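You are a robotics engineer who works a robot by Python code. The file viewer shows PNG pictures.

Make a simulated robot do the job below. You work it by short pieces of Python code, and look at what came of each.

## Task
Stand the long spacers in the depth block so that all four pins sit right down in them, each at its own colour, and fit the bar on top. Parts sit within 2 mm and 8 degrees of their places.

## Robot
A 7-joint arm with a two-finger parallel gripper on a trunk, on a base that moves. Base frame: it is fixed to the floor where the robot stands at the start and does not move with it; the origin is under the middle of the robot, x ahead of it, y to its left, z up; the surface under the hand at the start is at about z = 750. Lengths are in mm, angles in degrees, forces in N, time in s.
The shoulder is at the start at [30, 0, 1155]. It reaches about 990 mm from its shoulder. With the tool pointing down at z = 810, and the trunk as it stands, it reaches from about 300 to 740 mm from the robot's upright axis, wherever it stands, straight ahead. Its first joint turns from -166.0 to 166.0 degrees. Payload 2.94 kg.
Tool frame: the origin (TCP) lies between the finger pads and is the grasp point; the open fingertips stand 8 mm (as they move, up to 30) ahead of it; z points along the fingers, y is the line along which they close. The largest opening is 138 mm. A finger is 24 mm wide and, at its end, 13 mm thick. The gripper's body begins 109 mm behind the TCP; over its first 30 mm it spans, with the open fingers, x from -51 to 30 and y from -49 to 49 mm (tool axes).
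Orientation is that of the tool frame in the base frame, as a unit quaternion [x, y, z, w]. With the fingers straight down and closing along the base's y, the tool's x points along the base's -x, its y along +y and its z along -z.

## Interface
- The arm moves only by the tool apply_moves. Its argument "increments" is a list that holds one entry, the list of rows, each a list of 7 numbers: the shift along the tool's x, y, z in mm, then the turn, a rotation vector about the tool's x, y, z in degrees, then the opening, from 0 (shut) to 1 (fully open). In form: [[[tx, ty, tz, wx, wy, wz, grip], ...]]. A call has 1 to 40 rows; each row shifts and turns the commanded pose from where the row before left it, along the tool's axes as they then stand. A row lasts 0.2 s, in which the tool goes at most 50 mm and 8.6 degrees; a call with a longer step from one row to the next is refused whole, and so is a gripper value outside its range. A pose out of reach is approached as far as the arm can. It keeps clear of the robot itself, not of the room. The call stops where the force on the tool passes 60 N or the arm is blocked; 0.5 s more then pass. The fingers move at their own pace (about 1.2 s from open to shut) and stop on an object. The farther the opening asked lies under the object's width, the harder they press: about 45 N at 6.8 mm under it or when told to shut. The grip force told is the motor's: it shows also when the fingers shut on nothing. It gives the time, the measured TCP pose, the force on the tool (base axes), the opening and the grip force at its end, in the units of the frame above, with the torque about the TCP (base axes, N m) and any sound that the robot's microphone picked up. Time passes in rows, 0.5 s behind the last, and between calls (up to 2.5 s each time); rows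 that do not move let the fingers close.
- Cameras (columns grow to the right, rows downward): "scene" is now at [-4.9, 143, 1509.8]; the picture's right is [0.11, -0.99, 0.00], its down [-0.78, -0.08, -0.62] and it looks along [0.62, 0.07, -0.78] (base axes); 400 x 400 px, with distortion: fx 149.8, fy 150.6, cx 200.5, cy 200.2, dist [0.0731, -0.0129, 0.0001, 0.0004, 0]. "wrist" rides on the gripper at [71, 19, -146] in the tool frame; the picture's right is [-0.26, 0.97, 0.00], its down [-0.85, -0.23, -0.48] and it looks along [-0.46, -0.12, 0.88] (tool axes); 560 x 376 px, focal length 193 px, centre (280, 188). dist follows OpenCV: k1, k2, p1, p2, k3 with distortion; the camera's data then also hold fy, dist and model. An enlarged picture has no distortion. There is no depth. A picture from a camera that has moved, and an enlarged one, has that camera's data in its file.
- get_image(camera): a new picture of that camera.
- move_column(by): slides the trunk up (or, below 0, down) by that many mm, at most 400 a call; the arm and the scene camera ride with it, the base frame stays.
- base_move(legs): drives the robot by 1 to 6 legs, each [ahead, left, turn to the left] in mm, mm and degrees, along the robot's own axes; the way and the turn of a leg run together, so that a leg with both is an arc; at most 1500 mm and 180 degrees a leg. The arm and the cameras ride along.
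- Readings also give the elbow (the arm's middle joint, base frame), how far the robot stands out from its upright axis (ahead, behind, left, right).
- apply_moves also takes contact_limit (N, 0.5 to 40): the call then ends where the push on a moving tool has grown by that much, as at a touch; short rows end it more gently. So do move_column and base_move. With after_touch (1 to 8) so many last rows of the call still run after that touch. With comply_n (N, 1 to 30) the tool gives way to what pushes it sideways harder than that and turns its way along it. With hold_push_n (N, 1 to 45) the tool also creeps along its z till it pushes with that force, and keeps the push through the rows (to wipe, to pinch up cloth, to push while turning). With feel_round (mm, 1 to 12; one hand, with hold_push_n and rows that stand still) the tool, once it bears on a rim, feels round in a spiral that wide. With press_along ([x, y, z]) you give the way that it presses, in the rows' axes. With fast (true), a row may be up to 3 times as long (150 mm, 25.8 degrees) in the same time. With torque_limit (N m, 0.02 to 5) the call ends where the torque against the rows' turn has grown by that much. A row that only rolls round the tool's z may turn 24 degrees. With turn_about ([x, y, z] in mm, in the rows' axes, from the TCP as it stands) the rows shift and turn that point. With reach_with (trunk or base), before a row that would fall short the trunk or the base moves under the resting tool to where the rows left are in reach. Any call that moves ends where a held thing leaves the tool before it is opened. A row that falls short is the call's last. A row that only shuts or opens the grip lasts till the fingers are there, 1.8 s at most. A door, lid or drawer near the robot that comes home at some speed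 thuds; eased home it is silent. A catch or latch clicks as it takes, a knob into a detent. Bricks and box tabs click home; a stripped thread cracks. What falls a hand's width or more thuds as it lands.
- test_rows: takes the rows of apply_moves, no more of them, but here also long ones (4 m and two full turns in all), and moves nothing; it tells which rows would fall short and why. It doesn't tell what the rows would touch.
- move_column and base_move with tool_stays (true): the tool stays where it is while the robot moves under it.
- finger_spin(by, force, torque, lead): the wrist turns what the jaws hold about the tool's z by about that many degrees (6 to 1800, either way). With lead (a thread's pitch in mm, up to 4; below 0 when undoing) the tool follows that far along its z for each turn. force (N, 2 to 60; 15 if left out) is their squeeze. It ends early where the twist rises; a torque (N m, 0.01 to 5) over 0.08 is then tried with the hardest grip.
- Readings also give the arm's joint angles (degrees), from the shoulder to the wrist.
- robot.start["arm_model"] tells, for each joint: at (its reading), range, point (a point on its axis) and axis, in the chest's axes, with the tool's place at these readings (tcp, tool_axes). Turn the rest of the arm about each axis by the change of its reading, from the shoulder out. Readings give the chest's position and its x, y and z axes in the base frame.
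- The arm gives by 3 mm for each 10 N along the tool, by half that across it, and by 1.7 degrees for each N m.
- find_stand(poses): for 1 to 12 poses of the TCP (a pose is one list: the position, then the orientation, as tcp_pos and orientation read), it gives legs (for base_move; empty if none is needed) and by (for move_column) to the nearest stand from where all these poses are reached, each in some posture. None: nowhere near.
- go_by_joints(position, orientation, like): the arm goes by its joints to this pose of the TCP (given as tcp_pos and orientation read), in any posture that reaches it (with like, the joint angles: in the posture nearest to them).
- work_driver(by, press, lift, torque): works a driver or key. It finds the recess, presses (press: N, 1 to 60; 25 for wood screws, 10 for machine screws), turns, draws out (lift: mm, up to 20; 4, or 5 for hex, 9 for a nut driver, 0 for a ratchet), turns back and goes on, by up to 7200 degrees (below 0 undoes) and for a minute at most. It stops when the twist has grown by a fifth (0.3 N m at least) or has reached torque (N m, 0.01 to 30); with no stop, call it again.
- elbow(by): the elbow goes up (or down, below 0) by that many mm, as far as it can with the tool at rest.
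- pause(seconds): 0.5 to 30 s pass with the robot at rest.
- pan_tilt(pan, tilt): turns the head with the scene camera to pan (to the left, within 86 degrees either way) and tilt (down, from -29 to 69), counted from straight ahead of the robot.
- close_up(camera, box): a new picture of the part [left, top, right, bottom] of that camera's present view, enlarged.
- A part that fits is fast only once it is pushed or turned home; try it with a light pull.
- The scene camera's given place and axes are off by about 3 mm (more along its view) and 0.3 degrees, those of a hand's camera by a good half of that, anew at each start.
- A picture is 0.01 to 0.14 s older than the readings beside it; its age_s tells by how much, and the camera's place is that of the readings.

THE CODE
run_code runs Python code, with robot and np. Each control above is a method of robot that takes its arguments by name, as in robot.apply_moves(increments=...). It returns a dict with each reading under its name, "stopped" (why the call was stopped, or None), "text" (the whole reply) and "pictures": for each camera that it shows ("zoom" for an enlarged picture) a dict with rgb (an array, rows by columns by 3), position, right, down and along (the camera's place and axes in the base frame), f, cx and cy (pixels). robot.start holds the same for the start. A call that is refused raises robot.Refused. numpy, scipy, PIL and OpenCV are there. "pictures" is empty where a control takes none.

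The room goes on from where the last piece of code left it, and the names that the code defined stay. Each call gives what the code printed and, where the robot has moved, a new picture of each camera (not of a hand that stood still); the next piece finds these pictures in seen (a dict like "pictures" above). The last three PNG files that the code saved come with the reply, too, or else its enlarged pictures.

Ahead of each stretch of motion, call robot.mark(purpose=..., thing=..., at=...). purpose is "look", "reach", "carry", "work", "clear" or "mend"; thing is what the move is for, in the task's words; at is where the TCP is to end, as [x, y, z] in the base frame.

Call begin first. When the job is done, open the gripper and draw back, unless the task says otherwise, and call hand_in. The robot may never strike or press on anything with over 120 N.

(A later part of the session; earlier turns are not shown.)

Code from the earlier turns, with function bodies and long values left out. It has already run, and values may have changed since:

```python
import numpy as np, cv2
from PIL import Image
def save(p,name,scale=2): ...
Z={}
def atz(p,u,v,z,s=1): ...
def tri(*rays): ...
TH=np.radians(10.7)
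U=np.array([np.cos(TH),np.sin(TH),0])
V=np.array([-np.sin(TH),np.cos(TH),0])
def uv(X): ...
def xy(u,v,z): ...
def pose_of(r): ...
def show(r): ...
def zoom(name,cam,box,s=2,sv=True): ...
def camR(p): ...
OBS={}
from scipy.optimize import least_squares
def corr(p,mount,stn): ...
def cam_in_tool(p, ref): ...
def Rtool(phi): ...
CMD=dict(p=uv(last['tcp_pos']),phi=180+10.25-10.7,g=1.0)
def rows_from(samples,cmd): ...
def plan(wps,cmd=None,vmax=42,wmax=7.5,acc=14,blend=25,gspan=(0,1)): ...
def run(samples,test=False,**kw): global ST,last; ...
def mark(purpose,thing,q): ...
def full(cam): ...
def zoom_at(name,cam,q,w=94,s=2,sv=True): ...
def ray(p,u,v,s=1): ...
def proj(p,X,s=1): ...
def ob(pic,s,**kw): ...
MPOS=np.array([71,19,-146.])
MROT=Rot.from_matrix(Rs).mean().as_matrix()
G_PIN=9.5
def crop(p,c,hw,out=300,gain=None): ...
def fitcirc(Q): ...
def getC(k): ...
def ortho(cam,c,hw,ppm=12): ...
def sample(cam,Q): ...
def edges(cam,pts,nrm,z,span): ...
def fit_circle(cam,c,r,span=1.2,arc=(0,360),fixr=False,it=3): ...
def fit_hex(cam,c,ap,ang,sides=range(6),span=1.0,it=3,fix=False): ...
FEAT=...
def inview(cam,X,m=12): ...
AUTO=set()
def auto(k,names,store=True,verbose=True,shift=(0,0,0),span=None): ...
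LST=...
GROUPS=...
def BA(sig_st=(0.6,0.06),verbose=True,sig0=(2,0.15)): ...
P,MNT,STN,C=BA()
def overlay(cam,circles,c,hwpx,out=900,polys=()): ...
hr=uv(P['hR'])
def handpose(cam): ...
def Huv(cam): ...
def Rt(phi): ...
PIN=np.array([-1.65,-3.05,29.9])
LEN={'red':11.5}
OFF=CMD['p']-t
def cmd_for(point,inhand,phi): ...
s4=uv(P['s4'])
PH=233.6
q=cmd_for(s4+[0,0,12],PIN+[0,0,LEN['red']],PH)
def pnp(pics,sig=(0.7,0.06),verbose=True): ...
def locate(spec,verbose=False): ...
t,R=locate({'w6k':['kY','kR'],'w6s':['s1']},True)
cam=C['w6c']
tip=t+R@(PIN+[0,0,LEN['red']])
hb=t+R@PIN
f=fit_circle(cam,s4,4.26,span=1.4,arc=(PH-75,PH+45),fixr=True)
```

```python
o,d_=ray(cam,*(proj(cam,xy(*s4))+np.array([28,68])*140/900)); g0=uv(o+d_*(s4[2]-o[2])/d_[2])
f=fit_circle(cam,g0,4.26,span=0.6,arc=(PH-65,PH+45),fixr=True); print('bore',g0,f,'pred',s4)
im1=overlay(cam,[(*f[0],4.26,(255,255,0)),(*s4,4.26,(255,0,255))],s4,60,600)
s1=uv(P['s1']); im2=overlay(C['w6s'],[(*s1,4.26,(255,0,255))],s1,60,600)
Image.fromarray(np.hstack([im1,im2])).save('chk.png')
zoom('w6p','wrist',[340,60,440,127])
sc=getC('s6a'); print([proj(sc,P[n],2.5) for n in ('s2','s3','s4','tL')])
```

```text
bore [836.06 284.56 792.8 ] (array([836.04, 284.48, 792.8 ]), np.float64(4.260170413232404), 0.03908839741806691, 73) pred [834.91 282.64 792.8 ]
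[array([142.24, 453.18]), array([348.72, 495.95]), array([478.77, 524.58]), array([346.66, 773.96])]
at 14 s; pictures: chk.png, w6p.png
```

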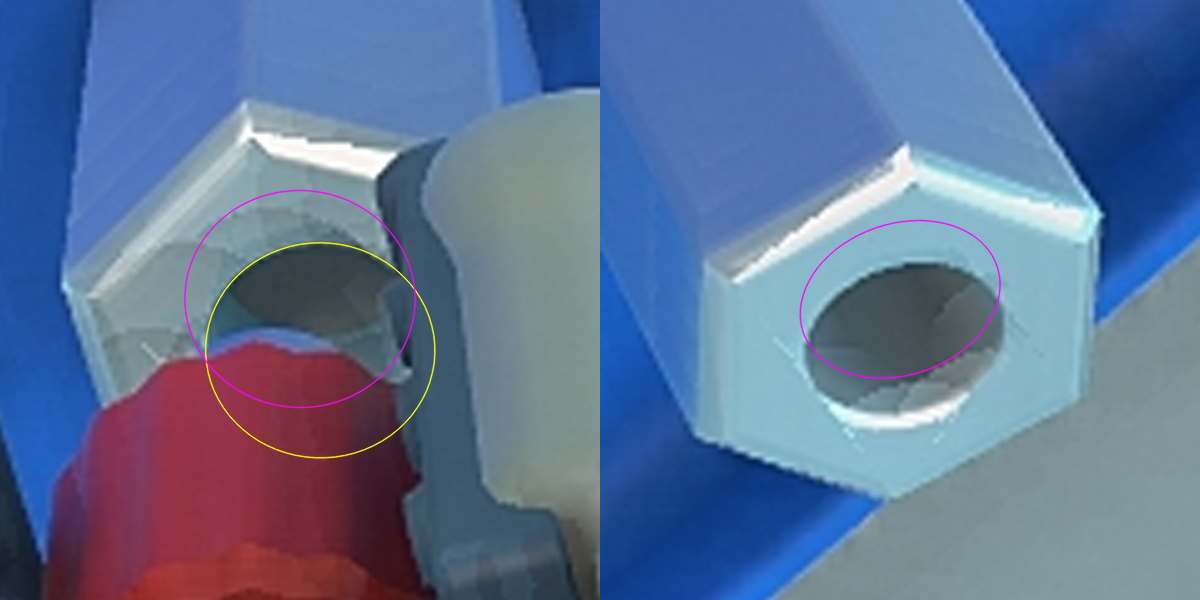

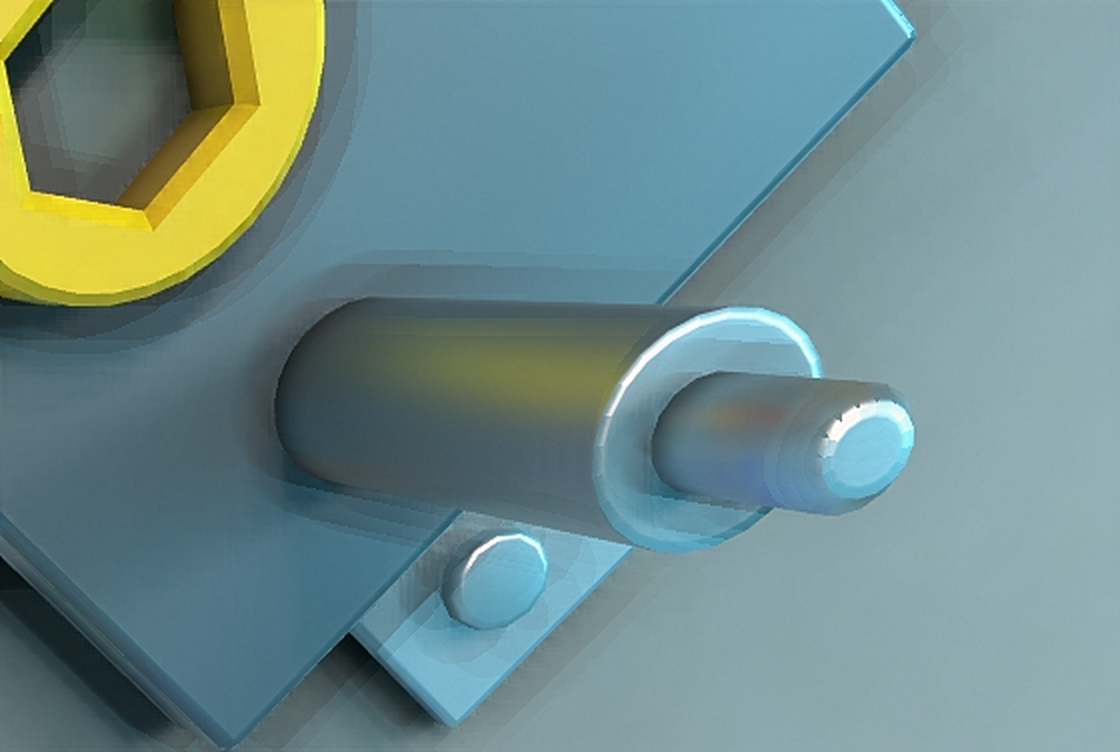

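```python
OBS['s4']['w6c']=tuple(proj(cam,xy(*f[0]))); AUTO.add(('s4','w6c'))
OBS['s1']['w6s']=tuple(proj(C['w6s'],xy(*s1))+np.array([5,38])*120/600)
ob('w6p',2,tL=(870,452),bbL=(503,582),bl2=(911,34)); ob('w6k',2,lb1=(956,224),lb4=(1057,99))
ob('s6a',2.5,s2=(142,452),s3=(349,496),s4=(479,524),tL=(346,772))
P,MNT,STN,C=BA()
for n in ('s1','s2','s3','s4','kY','kR','kB','kG','tL','tR','barL','barR','pR','hR','pG','pY','pB','rk3','rk4','sgL','lb1'): print(n,uv(P[n]))
for k in ('w6c','w6s','w6p','w6k'): print(k,[(n,np.round(proj(C[k],P[n])-OBS[n][k],1).tolist()) for n in OBS if k in OBS[n]])
for k in ('w2c','w3c','w4c','w5a','w6c'):
    t,R=Huv(C[k]); print(k,t,np.degrees(R[:2,2]),np.degrees(np.arctan2(R[1,0],R[0,0]))%360,'hole in hand',R.T@(uv(P['hR'])-t),'s4 in hand',R.T@(uv(P['s4'])-t))
```

```text
mount {'wrist': array([ 0.72, -0.85, -1.39, -0.18,  0.13, -0.01]), 'scene': array([-1.92,  2.89,  7.67, -0.13,  0.14,  0.24])} base0 [-1.72  0.32  0.03 -0.01 -0.    0.01]
(0, 'scene') [ 0.16  0.11 -0.    0.   -0.01 -0.  ]
(0, 'wrist') [-0.31 -0.09  0.13 -0.02  0.04  0.01]
(1, 'scene') [-0.01  0.07 -0.    0.01 -0.    0.  ]
(1, 'wrist') [ 0.71  0.12  0.68  0.05 -0.04  0.01]
(2, 'scene') [-0.05 -0.05 -0.13  0.    0.   -0.01]
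(2, 'wrist') [ 0.28 -0.08  0.15  0.03 -0.01 -0.01]
(3, 'wrist') [ 0.14  0.79 -0.3   0.01  0.01 -0.05]
(4, 'scene') [-0.07 -0.02  0.1  -0.01  0.   -0.  ]
(4, 'wrist') [ 0.13 -0.6  -0.88 -0.02 -0.01 -0.05]
(5, 'scene') [-0.05 -0.13 -0.06 -0.01  0.01 -0.01]
(5, 'wrist') [-0.92  0.27  0.72 -0.06  0.08  0.09]
(6, 'scene') [-0.01  0.04 -0.03  0.   -0.    0.  ]
(6, 'wrist') [-0.08 -0.39 -0.39  0.08 -0.02  0.02]
{'a': 0.57, 'b': 0.79, 'c': 0.43, 'd': 0.63, 'e': 0.7, 'h': 1.33, 'j': 0.39, 'k': 0.36, 's1b': 0.69, 's1h': 0.44, 's1s': 0.17, 's1t': 0.42, 's2a': 0.63, 's4a': 0.71, 's5p': 0.69, 's5t': 0.74, 's6a': 0.43, 'w1b': 0.88, 'w1p': 0.64, 'w1r': 0.39, 'w1s': 0.69, 'w1t': 0.58, 'w2b': 0.48, 'w2c': 0.17, 'w2d': 0.33, 'w2e': 0.86, 'w3c': 0.39, 'w3d': 0.09, 'w3e': 0.07, 'w4c': 0.71, 'w4d': 0.08, 'w4e': 0.09, 'w5a': 0.35, 'w5b': 0.1, 'w5k': 1.73, 'w5t': 0.41, 'w6c': 0.7, 'w6k': 2.44, 'w6p': 1.53, 'w6s': 2.2}
s1 [831.73 411.24 795.07]
s2 [848.69 360.54 795.08]
s3 [839.85 313.47 795.08]
s4 [833.79 284.38 795.11]
kY [719.49 280.86 777.9 ]
kR [719.28 234.87 777.91]
kB [719.21 189.16 777.91]
kG [719.09 143.14 777.9 ]
tL [719.67 320.57 842.03]
tR [718.48 104.32 842.03]
barL [489.41 157.61 760.73]
barR [477.25 -58.36 760.73]
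pR [578.76 127.87 802.58]
hR [579.01 127.79 785.2 ]
pG [578.78  87.65 802.58]
pY [578.41  47.86 802.58]
pB [578.09   8.09 802.58]
rk3 [594.99 147.4  785.2 ]
rk4 [563.43 147.64 785.2 ]
sgL [920.44 360.58 862.4 ]
lb1 [694.31 277.54 765.99]
w6c [('s4', [-0.7, -0.2])]
w6s [('s1', [2.2, 0.3])]
w6p [('tL', [0.2, -2.4]), ('bl2', [-0.1, -0.5]), ('bbL', [-0.3, -0.9])]
w6k [('kY', [0.8, 3.1]), ('kR', [0.2, 2.4]), ('lb1', [-0.2, -2.3]), ('lb4', [-0.2, -1.7])]
w2c [578.79 128.56 850.48] [0.04 0.18] 180.11611686511887 hole in hand [-0.17 -0.98 65.27] s4 in hand [-255.27  155.13   56.07]
w3c [577.47 130.72 815.15] [-0.08  0.27] 180.0870033336281 hole in hand [-1.58 -3.06 29.92] s4 in hand [-256.57  153.19   20.38]
w4c [577.36 129.58 864.83] [-0.05  0.18] 180.05516027376908 hole in hand [-1.72 -2.03 79.62] s4 in hand [-256.64  154.34   69.95]
w5a [843.98 330.35 943.66] [-0.06  0.04] 180.10291540485832 hole in hand [ 265.16 -202.18  158.6 ] s4 in hand [ 10.12 -46.04 148.53]
w6c [830.1  282.8  846.53] [0.24 0.18] 233.3130036425568 hole in hand [274.62 108.83  59.75] s4 in hand [-3.21 -1.93 51.44]
at 14 s; pictures: none, as the robot has not moved
```

```python
def ray(p,u,v,s=1):
    xn=np.array([(u/s-p['cx'])/p['f'],(v/s-p['cy'])/p.get('fy',p['f'])])
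    if 'ks' in p:
        x=xn.copy()
        for _ in range(8): x=xn/(1+p['ks'][0]+p['ks'][1]*(x@x))
        xn=x
    d=p['along']+p['right']*xn[0]+p['down']*xn[1]
    return np.array(p['position']),d/np.linalg.norm(d)
def proj(p,X,s=1):
    X=np.array(X,float)-p['position']; z=X@p['along']; x=(X@p['right'])/z; y=(X@p['down'])/z
    if 'ks' in p: k=1+p['ks'][0]+p['ks'][1]*(x*x+y*y); x=x*k; y=y*k
    return np.stack([(x*p['f']+p['cx'])*s,(y*p.get('fy',p['f'])+p['cy'])*s],-1)
def corr(p,mount,stn):
    if 'R0' not in p: u_,s_,vt=np.linalg.svd(camR(p)); p['R0']=u_@vt
    R=p['R0']; q=dict(p); pos=np.array(p['position'])+R@mount[:3]+stn[:3]
    R2=cv2.Rodrigues(np.radians(stn[3:]))[0]@R@cv2.Rodrigues(np.radians(mount[3:6]))[0]
    q['position']=pos; q['right'],q['down'],q['along']=R2.T
    if len(mount)>6: q['ks']=mount[6:8]/100
    return q
for k in MNT: MNT[k]=np.r_[MNT[k][:6],0,0]
def BA(sig_st=(0.6,0.06),verbose=True,sig0=(2,0.15),lens=(1.0,1.0)):
    names=[n for n in OBS if len(OBS[n])>=2]
    X0=np.array([P[n] if n in P else tri(*[ray(Z[k],*uv_) for k,uv_ in OBS[n].items()])[0] for n in names])
    keys=sorted({(Z[k]['st'],Z[k]['cam']) for n in names for k in OBS[n]})
    pics=sorted({k for n in names for k in OBS[n]})
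    idx={k:[j for j,n in enumerate(names) if k in OBS[n]] for k in pics}
    UV={k:np.array([OBS[names[j]][k] for j in idx[k]]) for k in pics}
    SG={k:np.array([0.3 if (names[j],k) in AUTO else 0.9 for j in idx[k]])[:,None] for k in pics}
    GI=[[names.index(n) for n in g_ if n in names] for g_ in GROUPS]
    def unpack(x):
        m={'wrist':x[:8],'scene':x[8:16]}; b0=x[16:22]
        S={k:x[22+6*j:28+6*j] for j,k in enumerate(keys)}
        return m,b0,S,x[22+6*len(keys):].reshape(-1,3)
    def cam(k,m,b0,S):
        p=Z[k]; q=corr(p,m[p['cam']],S[(p['st'],p['cam'])])
        if p['st']==0:
            Rb=cv2.Rodrigues(np.radians(b0[3:]))[0]
            q['position']=Rb@q['position']+b0[:3]
            for a_ in ('right','down','along'): q[a_]=Rb@q[a_]
        return q
    def res(x,split=False):
        m,b0,S,X=unpack(x); out=[]; d={}
        for k in pics:
            e_=proj(cam(k,m,b0,S),X[idx[k]])-UV[k]; d[k]=e_; out.append((e_/SG[k]).ravel())
        if split: return d
        out+= [m['wrist'][:3]/1.5,m['wrist'][3:6]/0.2,m['wrist'][6:]/lens,m['scene'][:3]/np.array([3,3,6]),m['scene'][3:6]/0.3,m['scene'][6:]/lens,b0[:2]/sig0[0],b0[2:3]/0.3,b0[3:5]/0.03,b0[5:]/sig0[1]]
        for k in keys: out+=[S[k][:3]/sig_st[0],S[k][3:]/sig_st[1]]
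        for g_ in GI: out.append((X[g_,2]-X[g_,2].mean())/0.05)
        return np.concatenate(out)
    x0=np.concatenate([MNT['wrist'],MNT['scene'],np.zeros(6)]+[STN.get(k,np.zeros(6)) for k in keys]+[X0.ravel()])
    s=least_squares(res,x0,max_nfev=6); s=least_squares(res,s.x,loss='soft_l1',f_scale=2.0,max_nfev=8)
    m,b0,S,X=unpack(s.x); P2=dict(zip(names,X))
    C2={k:cam(k,m,b0,S) for k in Z if (Z[k]['st'],Z[k]['cam']) in S}
    if verbose:
        print('cost',s.cost,'mount',m,'base0',b0); 
        for k in keys:
            if k[1]=='wrist': print(k,S[k])
        d=res(s.x,True)
        print({k:round(float(np.sqrt((d[k]**2).sum(1).mean())),2) for k in pics})
    return P2,m,S,C2
P,MNT,STN,C=BA()
def report():
    for n in ('s1','s2','s3','s4','kY','kR','kB','kG','tL','tR','barL','barR','pR','hR','pG','pY','pB','sgL','lb1'): print(n,uv(P[n]),end='; ')
    print()
    for k in ('w2c','w3c','w4c','w5a','w6c'):
        t,R=Huv(C[k]); print(k,t,np.degrees(R[:2,2]),np.degrees(np.arctan2(R[1,0],R[0,0]))%360,'hole in hand',R.T@(uv(P['hR'])-t),'s4 in hand',R.T@(uv(P['s4'])-t))
report()
for k in ('w5k','w6c','w6s','w6p','w6k'): print(k,[(n,np.round(proj(C[k],P[n])-OBS[n][k],1).tolist()) for n in OBS if k in OBS[n]])
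```

```text
cost 116.8564482251004 mount {'wrist': array([ 0.71, -0.05, -0.53, -0.12,  0.14, -0.02, -1.02,  0.04]), 'scene': array([-1.84,  2.28,  2.07, -0.12,  0.09,  0.23,  0.19,  0.3 ])} base0 [-1.47 -0.8  -0.08 -0.    0.01  0.02]
(0, 'wrist') [-0.1  -0.09 -0.36 -0.03  0.03  0.01]
(1, 'wrist') [ 1.57  0.31 -0.1   0.05 -0.02  0.01]
(2, 'wrist') [ 0.1  -0.37  0.3   0.03 -0.01 -0.01]
(3, 'wrist') [-0.2   0.53  0.02  0.    0.02 -0.06]
(4, 'wrist') [ 0.05 -0.87 -0.82 -0.03 -0.   -0.05]
(5, 'wrist') [-0.72  0.59  1.03 -0.05  0.07  0.1 ]
(6, 'wrist') [-0.12 -0.21  0.09  0.11 -0.02  0.03]
{'a': 0.48, 'b': 0.79, 'c': 0.43, 'd': 0.59, 'e': 0.72, 'h': 1.36, 'j': 0.29, 'k': 0.32, 's1b': 0.7, 's1h': 0.39, 's1s': 0.13, 's1t': 0.41, 's2a': 0.63, 's4a': 0.71, 's5p': 0.67, 's5t': 0.74, 's6a': 0.42, 'w1b': 0.89, 'w1p': 0.67, 'w1r': 0.4, 'w1s': 0.57, 'w1t': 0.61, 'w2b': 0.46, 'w2c': 0.16, 'w2d': 0.35, 'w2e': 0.91, 'w3c': 0.38, 'w3d': 0.08, 'w3e': 0.05, 'w4c': 0.69, 'w4d': 0.07, 'w4e': 0.1, 'w5a': 0.32, 'w5b': 0.1, 'w5k': 1.75, 'w5t': 0.4, 'w6c': 0.61, 'w6k': 2.28, 'w6p': 2.03, 'w6s': 1.89}
s1 [831.71 411.92 796.7 ]; s2 [848.71 361.12 796.71]; s3 [839.86 313.91 796.71]; s4 [833.78 284.72 796.74]; kY [719.35 281.12 779.32]; kR [719.16 235.04 779.34]; kB [719.08 189.2  779.34]; kG [718.96 143.05 779.33]; tL [719.81 320.9  843.31]; tR [718.72 104.09 843.31]; barL [489.04 157.38 761.59]; barR [476.86 -59.27 761.59]; pR [578.63 127.6  803.63]; hR [578.79 127.55 786.34]; pG [578.66  87.28 803.62]; pY [578.3   47.4  803.63]; pB [577.99   7.49 803.62]; sgL [920.86 361.11 863.95]; lb1 [694.14 277.82 767.35]; 
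w2c [579.49 128.08 850.16] [-0.01  0.2 ] 180.1395402561152 hole in hand [ 0.69 -0.75 63.81] s4 in hand [-254.68  155.83   53.9 ]
w3c [578.   130.3  814.99] [-0.15  0.28] 180.10816379742857 hole in hand [-0.85 -2.89 28.63] s4 in hand [-256.11  153.85   18.36]
w4c [578.15 129.09 864.42] [-0.12  0.19] 180.07665967660031 hole in hand [-0.8  -1.79 78.07] s4 in hand [-255.98  155.07   67.67]
w5a [845.23 330.44 943.54] [-0.09  0.07] 180.1345338303148 hole in hand [ 266.66 -202.45  157.39] s4 in hand [ 11.32 -45.87 146.76]
w6c [830.84 283.68 846.58] [0.2  0.18] 233.34341960948927 hole in hand [276.01 109.05  58.85] s4 in hand [-2.35 -1.69 49.85]
w5k [('tL', [3.3, 1.2]), ('kY', [-0.3, 0.1]), ('kR', [-0.5, -0.0]), ('kB', [0.0, 0.0]), ('kG', [-0.1, 0.1]), ('lb1', [2.7, 0.8]), ('lb2', [-0.2, 0.8])]
w6c [('s4', [-0.6, -0.1])]
w6s [('s1', [1.8, 0.5])]
w6p [('tL', [0.0, -3.3]), ('bl2', [-0.2, -0.6]), ('bbL', [-0.3, -0.8])]
w6k [('kY', [0.8, 2.7]), ('kR', [0.2, 1.4]), ('lb1', [-0.2, -2.6]), ('lb4', [-0.2, -2.0])]
at 14 s; pictures: none, as the robot has not moved
```

```python
def hexpoly(c,ap,ang): return [[c[0]+ap/np.cos(np.pi/6)*np.cos(np.radians(ang+60*j)),c[1]+ap/np.cos(np.pi/6)*np.sin(np.radians(ang+60*j)),c[2]] for j in range(6)]
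ims=[]
for k in ('w6k','w5k','w1b','w2e'):
    cam=C[k]; c_=uv(atz(cam,*OBS['kY'][k],P['kY'][2])); print(k,np.array(OBS['kY'][k])*2,c_)
    ims.append(overlay(cam,[(*c_,17,(255,0,255))],c_,{'w6k':65,'w5k':58,'w1b':45,'w2e':40}[k],550,[(hexpoly(c_,10.4,-0.35),(255,0,0))]))
Image.fromarray(np.vstack([np.hstack(ims[:2]),np.hstack(ims[2:])])).save('chk.png')
for n in ('kY','tL','lb1','s1','s4'): print(n,[(k,np.round(proj(C[k],P[n])-OBS[n][k],1).tolist()) for k in OBS[n]])
```

```text
w6k [877.35 361.9 ] [719.   280.33 779.32]
w5k [806.34 248.  ] [719.36 281.26 779.32]
w1b [725.72 337.55] [719.5  281.36 779.32]
w2e [622.1  267.54] [719.39 281.23 779.32]
kY [('b', [0.5, -1.0]), ('w1b', [-0.6, -0.2]), ('s1b', [0.7, -0.2]), ('w2e', [-0.2, -0.0]), ('s5t', [0.3, 1.2]), ('w5k', [-0.3, 0.1]), ('w3e', [-0.1, 0.0]), ('w4e', [0.0, 0.1]), ('w6k', [0.8, 2.7])]
tL [('b', [-0.0, -0.1]), ('e', [0.3, 0.6]), ('w1t', [1.1, 0.5]), ('w1b', [0.6, 1.0]), ('s1t', [-0.3, 0.3]), ('s1b', [0.0, 0.2]), ('s5t', [-0.1, -0.7]), ('w5k', [3.3, 1.2]), ('w6p', [0.0, -3.3]), ('s6a', [-0.3, 0.2])]
lb1 [('b', [0.2, 0.4]), ('e', [-0.9, -0.1]), ('w1b', [0.3, 0.2]), ('s1b', [-0.6, -0.1]), ('w2e', [0.5, -0.3]), ('w5k', [2.7, 0.8]), ('w6k', [-0.2, -2.6])]
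s1 [('e', [0.5, -0.1]), ('a', [0.3, 0.3]), ('w1t', [-0.4, 0.2]), ('w5t', [0.4, 0.2]), ('s5t', [0.7, -0.1]), ('s5p', [1.1, 0.5]), ('w5b', [0.1, 0.0]), ('w6s', [1.8, 0.5])]
s4 [('a', [-0.5, 0.5]), ('w1t', [0.5, -0.1]), ('s1t', [-0.6, 0.1]), ('w5t', [-0.3, 0.0]), ('s5t', [-0.2, -0.6]), ('s5p', [-0.4, 0.3]), ('w5a', [0.2, -0.4]), ('w6c', [-0.6, -0.1]), ('s6a', [-0.3, -0.2])]
at 14 s; pictures: chk.png
```

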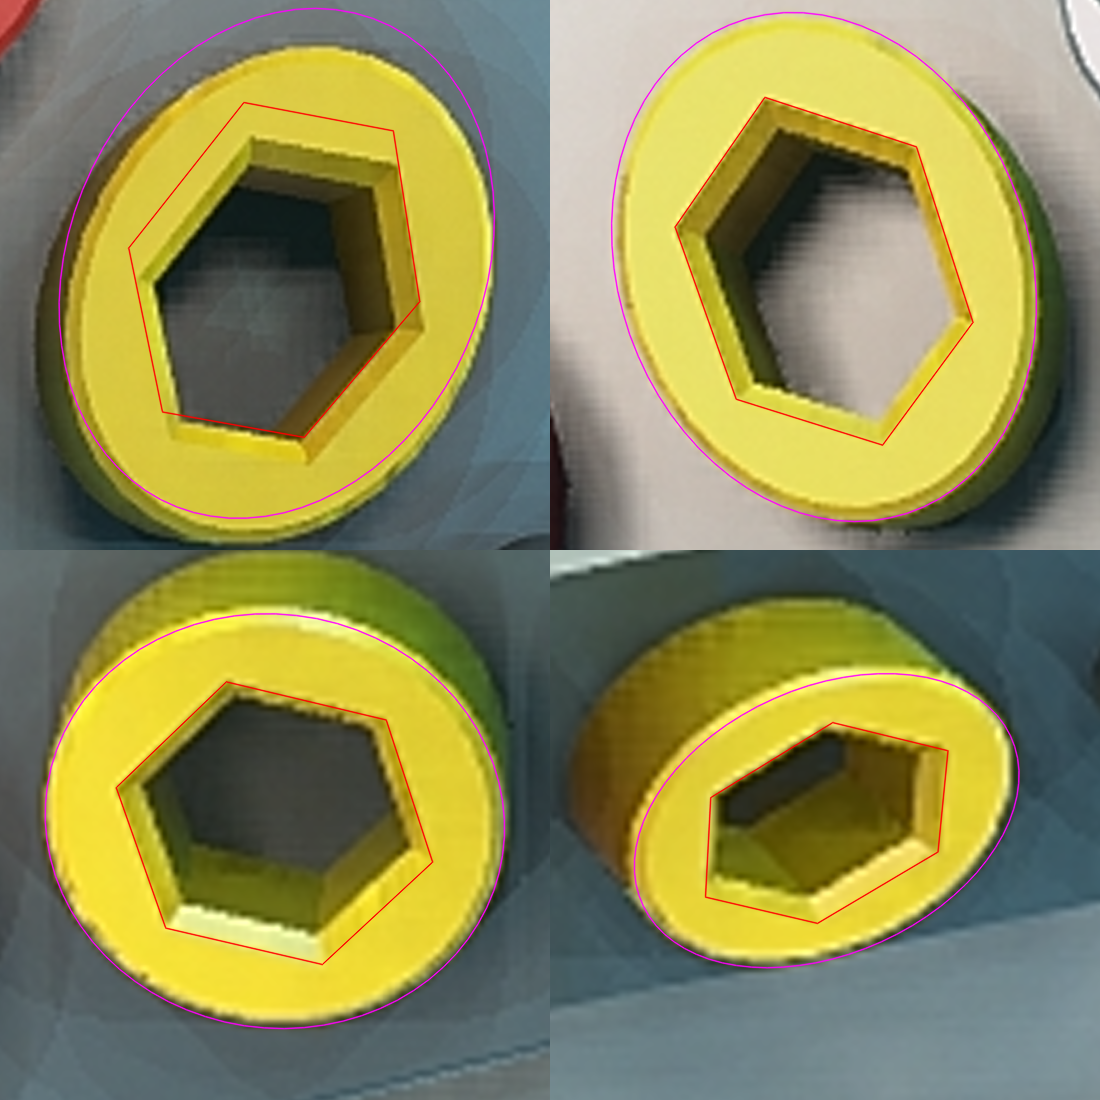

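```python
def coarse(cam,c,pts,nrm,rng=4.0,ppm=10):
    hw=np.abs(pts).max()+rng+1; hw=np.ceil(hw)
    im=ortho(cam,c,hw,ppm).astype(np.float32); im=cv2.GaussianBlur(im,(0,0),1.5)
    gu=-np.gradient(im,axis=0); gv=-np.gradient(im,axis=1)
    n=int(rng*ppm); sh=np.arange(-n,n+1); S=np.zeros((2*n+1,2*n+1))
    for p_,n_ in zip(pts,nrm):
        i0=int(round((hw-p_[0])*ppm-.5)); j0=int(round((hw-p_[1])*ppm-.5))
        a_=gu[i0-n:i0+n+1,j0-n:j0+n+1]; b_=gv[i0-n:i0+n+1,j0-n:j0+n+1]
        gn=np.linalg.norm(a_*n_[0]+b_*n_[1],axis=-1); gt=np.linalg.norm(-a_*n_[1]+b_*n_[0],axis=-1)
        g_=np.clip(gn-gt,0,None); S+=g_/(g_+2.5)
    i_,j_=np.unravel_index(S.argmax(),S.shape)
    return np.array([c[0]-sh[i_]/ppm,c[1]-sh[j_]/ppm,c[2]]),S.max()/len(pts)
def circ_pts(r,arc=(0,360),n=72):
    a_=np.radians(np.linspace(*arc,n,endpoint=False)); n_=np.c_[np.cos(a_),np.sin(a_)]; return n_*r,n_
def hex_pts(ap,ang,sides=range(6)):
    pts=[];nr=[]
    for k in sides:
        a_=np.radians(ang+30+60*k); n_=np.array([np.cos(a_),np.sin(a_)]); t_=np.array([-n_[1],n_[0]])
        for s_ in np.linspace(-0.5,0.5,12)*ap: pts.append(n_*ap+t_*s_); nr.append(n_)
    return np.array(pts),np.array(nr)
def auto(k,names,store=True,verbose=True,rng=3.5):
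    cam=getC(k); out={}
    for n in names:
        if not inview(cam,P[n]): continue
        ty,r_,sp=FEAT[n]; c0=uv(P[n])
        if ty=='c':
            c_,sc_=coarse(cam,c0,*circ_pts(r_),rng); cc,rr,e_,ni=fit_circle(cam,c_,r_,span=0.45)
        else:
            a1,b1=hex_pts(r_,-0.35); a2,b2=circ_pts(16.25,n=48)
            c_,sc_=coarse(cam,c0,np.r_[a1,a2],np.r_[b1,b2],rng); cc,rr,an,e_=fit_hex(cam,c_,r_,-0.35,span=0.45); ni=90
        good=e_<0.11 and abs(rr-r_)<0.22 and ni>45
        if verbose: print(k,n,(cc-c0)[:2],'score %.2f r %.2f e %.3f n %d'%(sc_,rr,e_,ni),'ok' if good else 'BAD')
        if good:
            out[n]=cc
            if store: OBS.setdefault(n,{})[k]=tuple(proj(cam,xy(*cc))); AUTO.add((n,k))
    return out
LST['w6k']=['kY','kR']
for k in ('w1b','w2e','w3e','w4e','w5k','w6k'): auto(k,LST[k])
P,MNT,STN,C=BA(); report()
for k in ('w5k','w6c','w6s','w6p','w6k'): print(k,[(n,np.round(proj(C[k],P[n])-OBS[n][k],1).tolist()) for n in OBS if k in OBS[n]])
```

```text
w1b kY [0.14 0.24] score 0.71 r 10.41 e 0.064 n 90 ok
w1b kR [0.16 0.23] score 0.69 r 10.41 e 0.048 n 90 ok
w1b kB [ 0.06 -0.09] score 0.68 r 10.41 e 0.053 n 90 ok
w1b kG [ 0.05 -0.16] score 0.60 r 10.39 e 0.052 n 90 ok
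w2e kY [0.04 0.12] score 0.69 r 10.36 e 0.069 n 90 ok
w2e kR [0.13 0.04] score 0.53 r 10.26 e 0.066 n 90 ok
w3e kY [0.07 0.06] score 0.70 r 10.30 e 0.082 n 90 ok
w3e kR [ 0.11 -0.01] score 0.60 r 10.36 e 0.061 n 90 ok
w4e kY [-0.1 -0. ] score 0.66 r 10.25 e 0.062 n 90 ok
w4e kR [0.02 0.08] score 0.56 r 10.30 e 0.059 n 90 ok
w4e kB [-0.02  0.17] score 0.48 r 10.19 e 0.073 n 90 ok
w5k kY [0.02 0.14] score 0.78 r 10.34 e 0.033 n 90 ok
w5k kR [0.06 0.18] score 0.87 r 10.34 e 0.037 n 90 ok
w5k kB [-0.01  0.01] score 0.87 r 10.35 e 0.033 n 90 ok
w5k kG [-0.02  0.07] score 0.77 r 10.36 e 0.027 n 90 ok
w6k kY [0.73 1.15] score 0.72 r 10.30 e 0.030 n 90 ok
w6k kR [0.83 1.58] score 0.77 r 10.28 e 0.029 n 90 ok
cost 51.56028471153316 mount {'wrist': array([ 1.14, -1.07, -1.16,  0.01,  0.12, -0.05, -0.08,  0.07]), 'scene': array([-1.76,  2.33,  2.88, -0.26,  0.09,  0.2 ,  0.57,  0.36])} base0 [-1.08  0.05  0.03 -0.01  0.    0.03]
(0, 'wrist') [-0.2  -0.07  0.07 -0.05  0.04  0.01]
(1, 'wrist') [ 1.08  0.14  0.47  0.05 -0.04  0.03]
(2, 'wrist') [ 0.2  -0.12 -0.01  0.03 -0.02 -0.  ]
(3, 'wrist') [-0.06  0.75 -0.37  0.    0.02 -0.03]
(4, 'wrist') [ 0.1  -0.7  -0.99 -0.01 -0.01 -0.03]
(5, 'wrist') [-0.81  0.41  0.36 -0.03  0.03  0.01]
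(6, 'wrist') [-0.11 -0.43  0.37  0.02  0.01  0.03]
{'a': 0.54, 'b': 0.73, 'c': 0.41, 'd': 0.66, 'e': 0.75, 'h': 1.22, 'j': 0.18, 'k': 0.23, 's1b': 0.64, 's1h': 0.28, 's1s': 0.16, 's1t': 0.38, 's2a': 0.62, 's4a': 0.74, 's5p': 0.52, 's5t': 0.64, 's6a': 0.21, 'w1b': 0.44, 'w1p': 0.65, 'w1r': 0.39, 'w1s': 0.6, 'w1t': 0.12, 'w2b': 0.47, 'w2c': 0.18, 'w2d': 0.33, 'w2e': 0.48, 'w3c': 0.3, 'w3d': 0.12, 'w3e': 0.09, 'w4c': 0.73, 'w4d': 0.08, 'w4e': 0.21, 'w5a': 0.05, 'w5b': 0.05, 'w5k': 0.7, 'w5t': 0.42, 'w6c': 0.04, 'w6k': 0.29, 'w6p': 0.53, 'w6s': 0.28}
s1 [831.47 412.33 792.71]; s2 [848.48 361.35 792.72]; s3 [839.58 314.05 792.72]; s4 [833.53 284.68 792.72]; kY [718.69 281.7  776.78]; kR [718.53 235.69 776.78]; kB [718.37 189.77 776.79]; kG [718.24 143.69 776.79]; tL [718.55 321.   841.23]; tR [717.53 104.98 841.23]; barL [488.5  158.05 760.47]; barR [476.6  -57.8  760.47]; pR [577.98 128.39 802.05]; hR [578.18 128.32 784.66]; pG [578.03  88.18 802.05]; pY [577.71  48.44 802.05]; pB [577.42   8.7  802.05]; sgL [920.05 361.35 860.21]; lb1 [693.12 277.8  765.29]; 
w2c [578.26 129.06 849.76] [-0.15  0.2 ] 180.166542767665 hole in hand [-0.09 -0.97 65.1 ] s4 in hand [-255.87  154.68   56.92]
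w3c [576.8  131.26 814.51] [-0.28  0.28] 180.14873811656906 hole in hand [-1.52 -3.1  29.83] s4 in hand [-257.23  152.65   21.28]
w4c [576.87 130.05 864.16] [-0.24  0.2 ] 180.10547317333058 hole in hand [-1.65 -2.02 79.48] s4 in hand [-257.24  153.91   70.89]
w5a [843.78 330.96 942.8 ] [-0.2   0.08] 180.06015799367782 hole in hand [ 265.26 -202.59  158.76] s4 in hand [  9.78 -46.48 150.05]
w6c [829.28 282.57 846.64] [ 0.08 -0.01] 233.35772233131152 hole in hand [273.67 109.49  61.68] s4 in hand [-4.2  -2.08 53.92]
w5k [('tL', [1.5, -0.4]), ('kY', [-0.0, -0.0]), ('kR', [-0.0, -0.0]), ('kB', [0.1, -0.0]), ('kG', [-0.1, 0.1]), ('lb1', [0.7, -0.1]), ('lb2', [-0.5, 0.6])]
w6c [('s4', [-0.0, 0.0])]
w6s [('s1', [0.3, 0.1])]
w6p [('tL', [-0.3, -0.6]), ('bl2', [0.4, 0.4]), ('bbL', [-0.0, -0.2])]
w6k [('kY', [0.0, -0.0]), ('kR', [-0.1, 0.0]), ('lb1', [0.3, 0.1]), ('lb4', [0.4, 0.2])]
at 14 s; pictures: none, as the robot has not moved
```

```python
PIN=np.array([-1.62,-3.07,29.85])
t,R=Huv(C['w6c']); tip=t+R@(PIN+[0,0,LEN['red']]); s4=uv(P['s4']); dlt=s4[:2]-tip[:2]; print(tip,dlt)
q=CMD['p']+[*dlt,-8.5]
mark('carry','red pin',q+[0,0,-15])
r=run([(CMD['p']+[*dlt*0.7,-3],PH,G_PIN/138),(CMD['p']+[*dlt,-6.5],PH,G_PIN/138),(q,PH,G_PIN/138)])
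def locate(spec,verbose=False):
    for k,names in spec.items(): auto(k,names,verbose=verbose)
    pnp(list(spec))
    t,R=Huv(C[list(spec)[0]]); print('hand',t,'tilt',np.degrees(R[:2,2]),'phi %.2f'%(np.degrees(np.arctan2(R[1,0],R[0,0]))%360),'cmd-grip',CMD['p']-t-R@GRIP)
    return t,R
GRIP=np.array([-1.5,-2.9,0])
zoom('w7c','wrist',[232,130,326,193],sv=False); zoom_at('w7k','wrist',(720,255,777),130,sv=False); zoom_at('w7s','wrist',uv(P['s1']),94,sv=False)
t,R=locate({'w7k':['kY','kR']},True)
cam=C['w7c']; tip=t+R@(PIN+[0,0,LEN['red']]); hb=t+R@PIN; print('tip',tip,'s4',s4)
Image.fromarray(overlay(cam,[(*s4,4.26,(255,255,0)),(*tip,3.8,(0,255,0)),(*hb,7.4,(0,255,255))],s4,70,900,[(hexpoly(s4-[0,0,0.3],8.5,-6.4),(255,0,0))])).save('chk.png')
```

```text
[832.76 282.03 805.3 ] [0.77 2.65]
ST 7 rows 3 stopped None | cmd [833.18 286.84 839.75] 233.6 | read [832.6  287.21 840.3 ] 233.3 tilt [0.21 0.08] | F [0.4, -0.9, -0.2] T [-0.02, 0.02, -0.01] w 14.8 grip 26.7
['joint angles: [0.4, 60.0, 6.1, 69.2, -6.7, 51.1, -46.9]', "joints allow a turn about the tool's z of: [250.0, -150.0]"]
w7k kY [1.17 0.46] score 0.72 r 10.36 e 0.026 n 90 ok
w7k kR [1.25 0.59] score 0.78 r 10.34 e 0.012 n 90 ok
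pnp [-0.87 -0.71  0.54 -0.02  0.02 -0.03] [('kY', [-0.1, 0.1]), ('kR', [0.1, -0.2])]
hand [828.68 285.98 840.17] tilt [0.07 0.07] phi 233.37 cmd-grip [ 1.27  1.38 -0.43]
tip [832.17 285.5  798.83] s4 [833.53 284.68 792.72]
at 15 s; pictures: scene, wrist, chk.png
```

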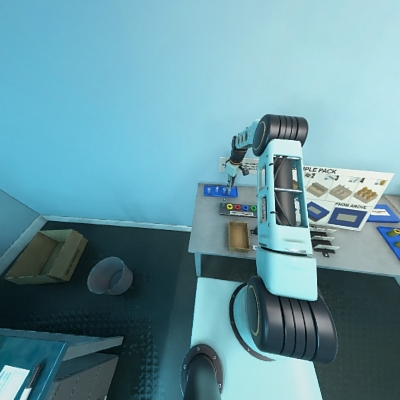

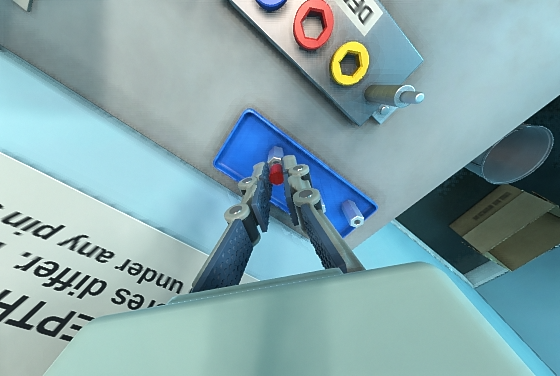

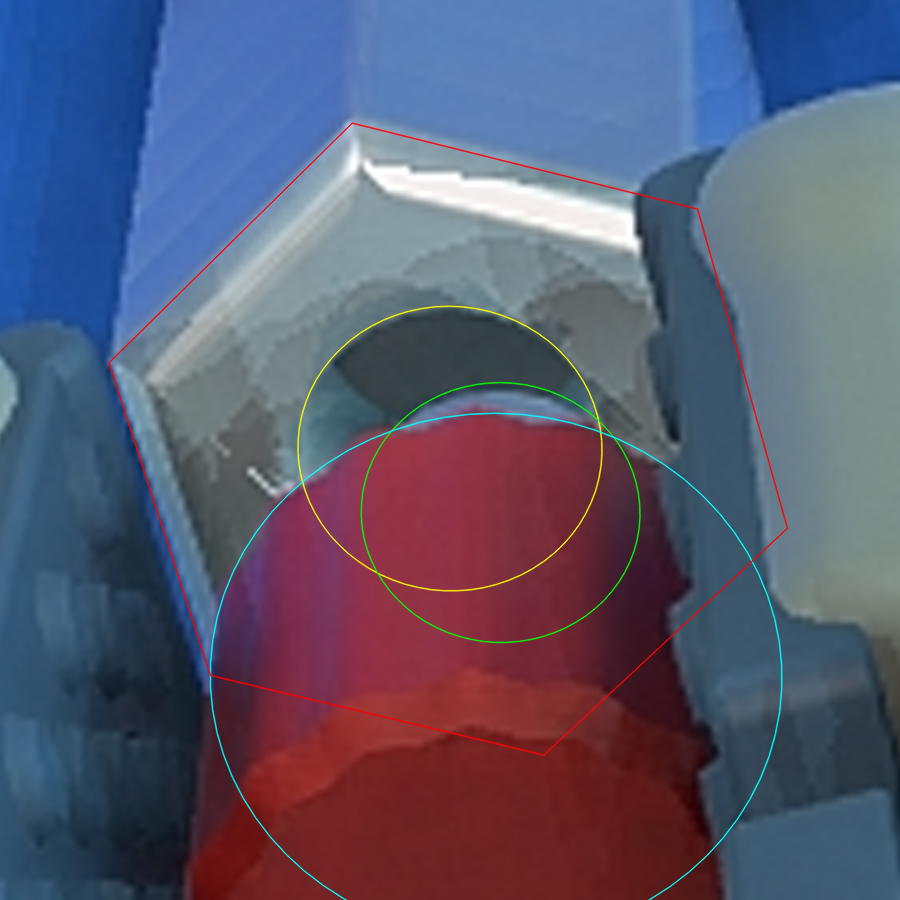

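```python
dlt=s4[:2]-tip[:2]; p0=CMD['p'].copy()
zs=[-1,-3,-6,-9,-12,-14.5,-16,-17.2,-18.4]
S_=[(p0+[*dlt*min(1,(j+1)/1.5),z_],PH,G_PIN/138) for j,z_ in enumerate(zs)]
mark('carry','red pin',S_[-1][0])
r=run(S_,contact_limit=3)
zoom('w8c','wrist',[232,130,326,193]); zoom_at('w8k','wrist',(720,255,777),130,sv=False); zoom_at('s8a','scene',(835,283,800),33,2.5)
t,R=locate({'w8k':['kY','kR']},True); print('head underside',t+R@PIN)
```

```text
ST 8 rows 9 stopped stopped in row 9: the force on the tool changed by as much as was asked; the commanded pose now lies on the row's line, as far along as the tool got | cmd [834.54 286.02 821.35] 233.6 | read [834.31 287.09 822.1 ] 233.3 tilt [0.11 0.04] | F [0.1, -0.5, 0.7] T [-0.01, 0.0, -0.01] w 14.8 grip 26.0
['joint angles: [0.3, 62.1, 6.0, 68.0, -6.8, 50.1, -46.9]', "joints allow a turn about the tool's z of: [250.0, -150.0]", "stopped in row 9: the force on the tool changed by as much as was asked; the commanded pose now lies on the row's line, as far along as the tool got"]
w8k kY [1.58 1.26] score 0.77 r 10.43 e 0.012 n 90 ok
w8k kR [1.58 1.06] score 0.63 r 10.43 e 0.013 n 90 ok
pnp [-1.46 -1.3  -0.65 -0.03  0.02  0.01] [('kY', [-0.1, -0.1]), ('kR', [0.1, 0.0])]
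hand [830.75 285.75 823.14] tilt [ 0.2  -0.01] phi 233.36 cmd-grip [ 0.56  0.79 -1.81]
head underside [834.29 285.22 793.3 ]
at 17 s; pictures: scene, wrist, w8c.png, s8a.png
```

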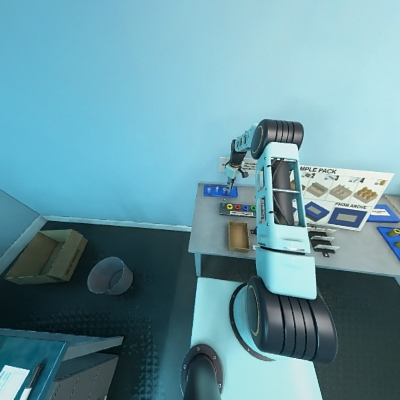

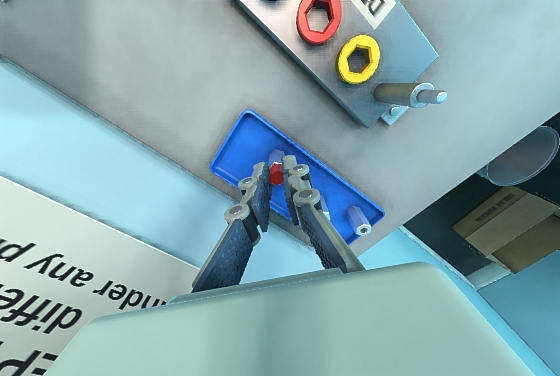

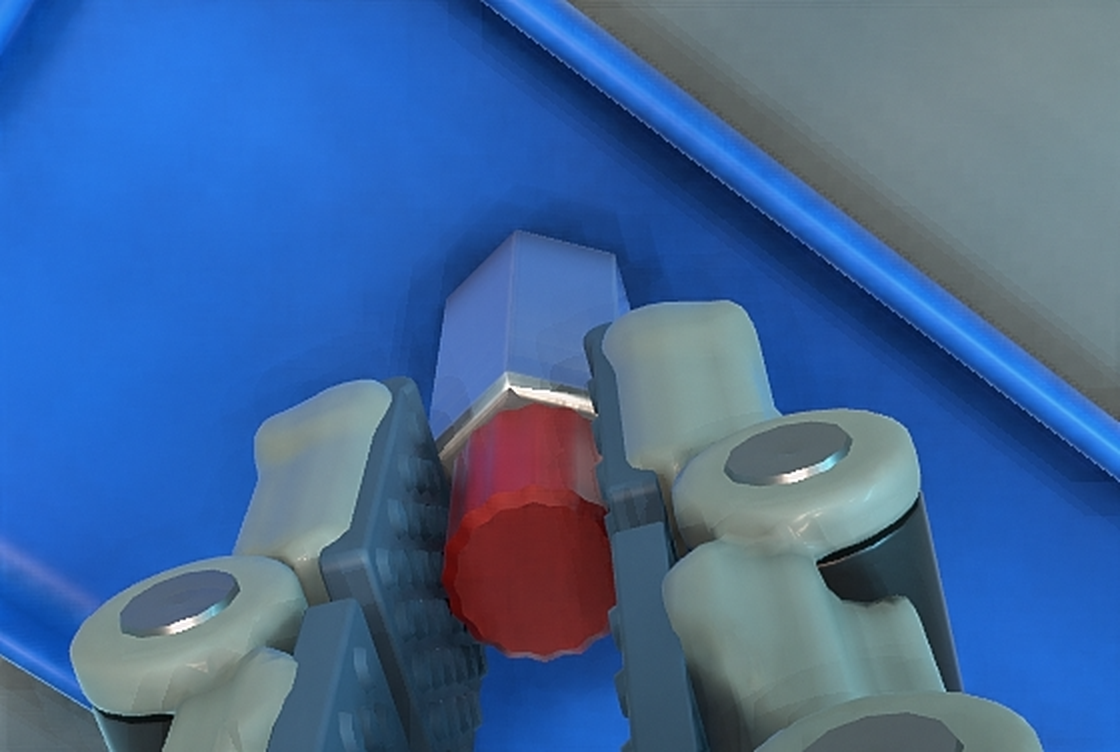

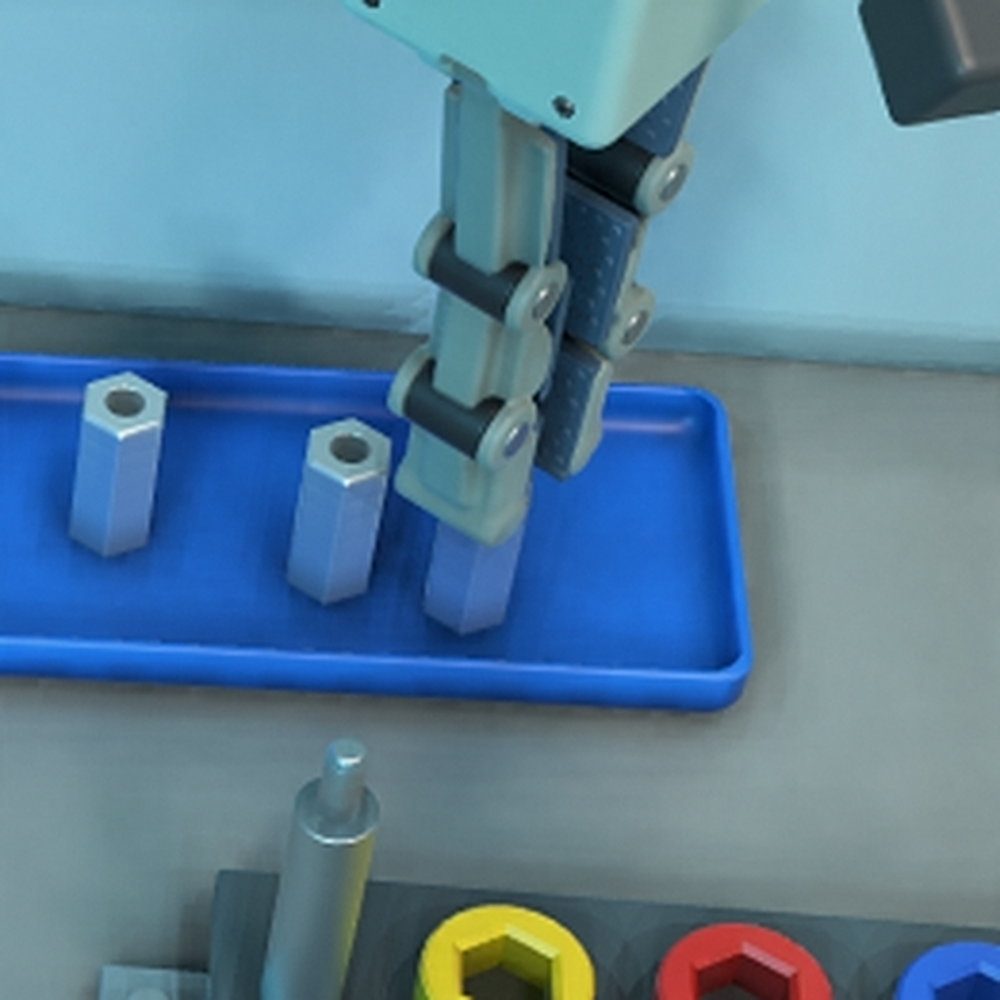

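```python
G_SP=11.0
def resync(t,R,dz=0.0):
    # after a touch the commanded pose lies where the tool got
    CMD['p'][2]=t[2]+dz
resync(t,R,-0.3)
def regrip(name,phi,dl=(0,0),down=20):
    p0=CMD['p'].copy(); q=p0+[dl[0],dl[1],-down]
    mark('reach',name,q)
    S_=[(p0,CMD['phi'],25/138),(p0+[dl[0],dl[1],-down*0.3],phi,25/138),(p0+[dl[0],dl[1],-down*0.75],phi,25/138),(q,phi,25/138),(q,phi,G_SP/138)]
    return run(S_)
r=regrip('long spacer with the red pin',PH)
zoom('w9c','wrist',[232,130,326,193]); zoom_at('w9k','wrist',(720,270,777),130,sv=False); zoom_at('s9a','scene',(835,283,790),33,2.5)
t,R=locate({'w9k':['kY','kR']},True)
```

```text
ST 9 rows 5 stopped None | cmd [834.54 286.02 802.84] 233.6 | read [835.7 285.3 802.9] 233.3 tilt [0.11 0.04] | F [0.1, -0.3, 0.0] T [-0.02, 0.0, 0.01] w 17.2 grip 31.9
['joint angles: [0.3, 64.5, 5.9, 67.0, -7.0, 48.9, -46.9]', "joints allow a turn about the tool's z of: [250.0, -150.0]"]
w9k kY [1.03 1.59] score 0.75 r 10.38 e 0.010 n 90 ok
pnp [-0.66 -1.66  0.02 -0.02  0.01  0.01] [('kY', [-0.0, -0.0])]
hand [831.29 285.48 802.21] tilt [0.06 0.03] phi 233.31 cmd-grip [0.03 1.07 0.63]
at 19 s; pictures: scene, wrist, w9c.png, s9a.png
```

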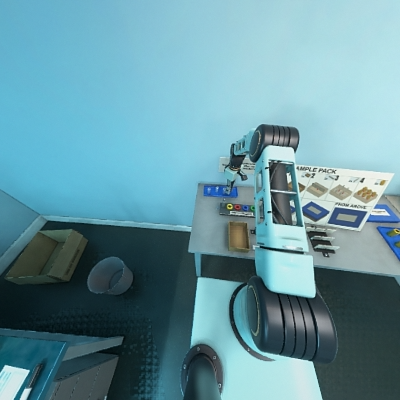

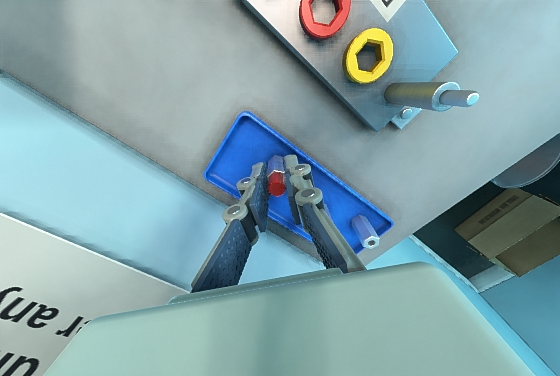

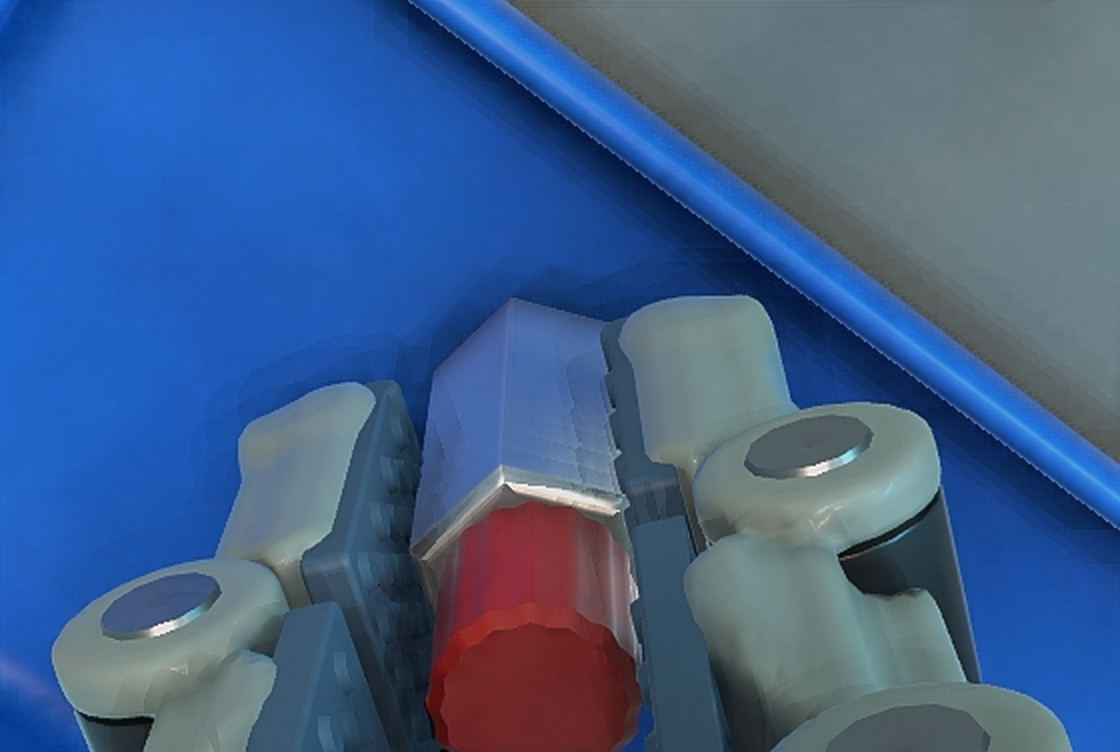

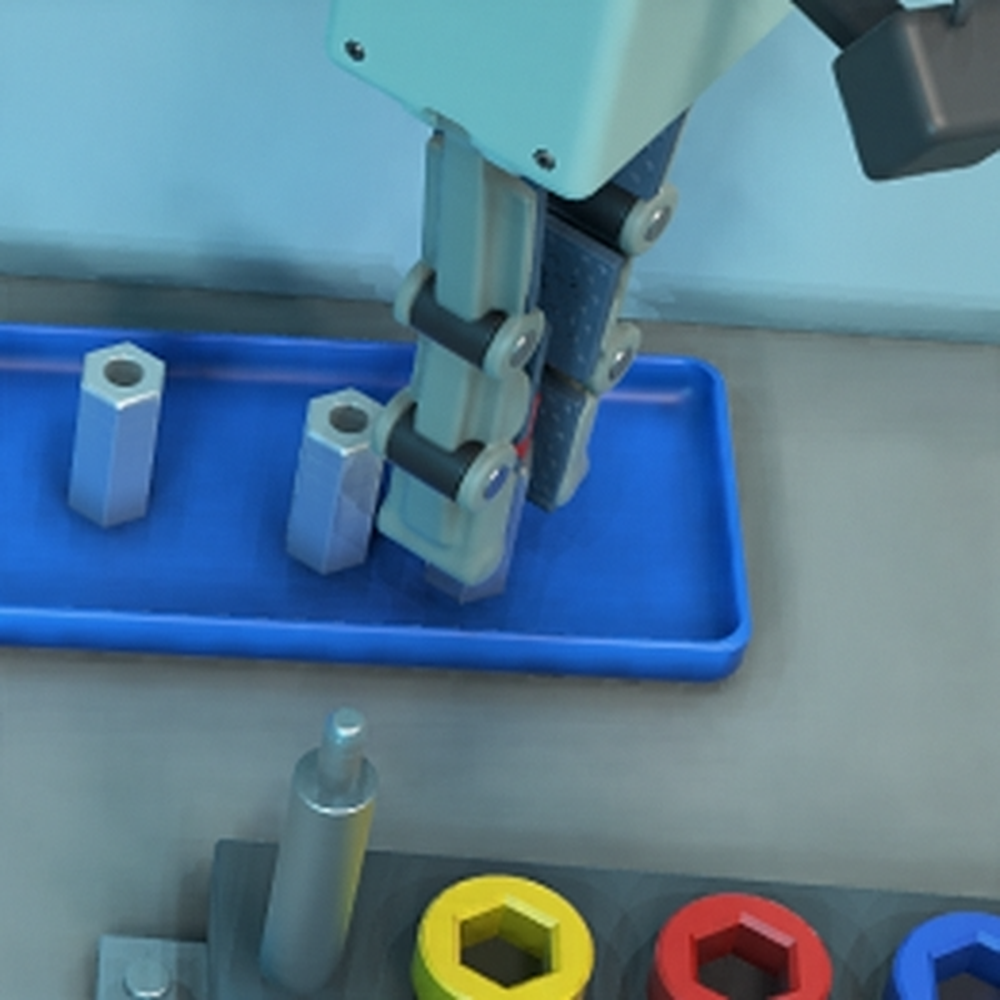

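```python
def on_vertical(cam,px,s,xy0):
    o,d_=ray(cam,px[0]+.5,px[1]+.5,s); o=uv(o); d_=uv(d_); k=((np.array(xy0)-o[:2])@d_[:2])/(d_[:2]@d_[:2]); X=o+k*d_; return X
vt=np.array(hexpoly(s4,8.5,-6.4)[4]); print(vt)
print('w6c',on_vertical(C['w6c'],(533,307),2,vt[:2]),on_vertical(C['w6c'],(538,190),2,vt[:2]))
v1=np.array(hexpoly(uv(P['s1']),8.5,-13.6)[3]); print('w1t s1',v1,on_vertical(C['w1t'],(919,298),2,v1[:2]),on_vertical(C['w1t'],(877,202),2,v1[:2]))
v2=np.array(hexpoly(uv(P['s2']),8.5,-4.4)[3]); print('w1t s2',v2,on_vertical(C['w1t'],(677,421),2,v2[:2]),on_vertical(C['w1t'],(653,320),2,v2[:2]))
for nm,px,z_ in (('top',(502,466),792.5),('foot',(512,298),751.5)):
    X=uv(atz(C['w9c'],px[0]+.5,px[1]+.5,z_,2)); print(nm,X,R.T@(X-t)-[9.81,0,0])
```

```text
[827.71 276.78 792.72]
w6c [827.66 276.85 792.11] [827.67 276.83 754.6 ]
w1t s1 [821.93 414.64 792.71] [821.91 414.76 791.49] [821.92 414.67 754.18]
w1t s2 [838.7  362.1  792.72] [838.7  362.24 791.53] [838.7  362.38 754.43]
top [828.11 276.51 792.5 ] [-0.71 -2.8   9.7 ]
foot [829.07 277.05 751.5 ] [-1.67 -3.23 50.71]
at 19 s; pictures: none, as the robot has not moved
```

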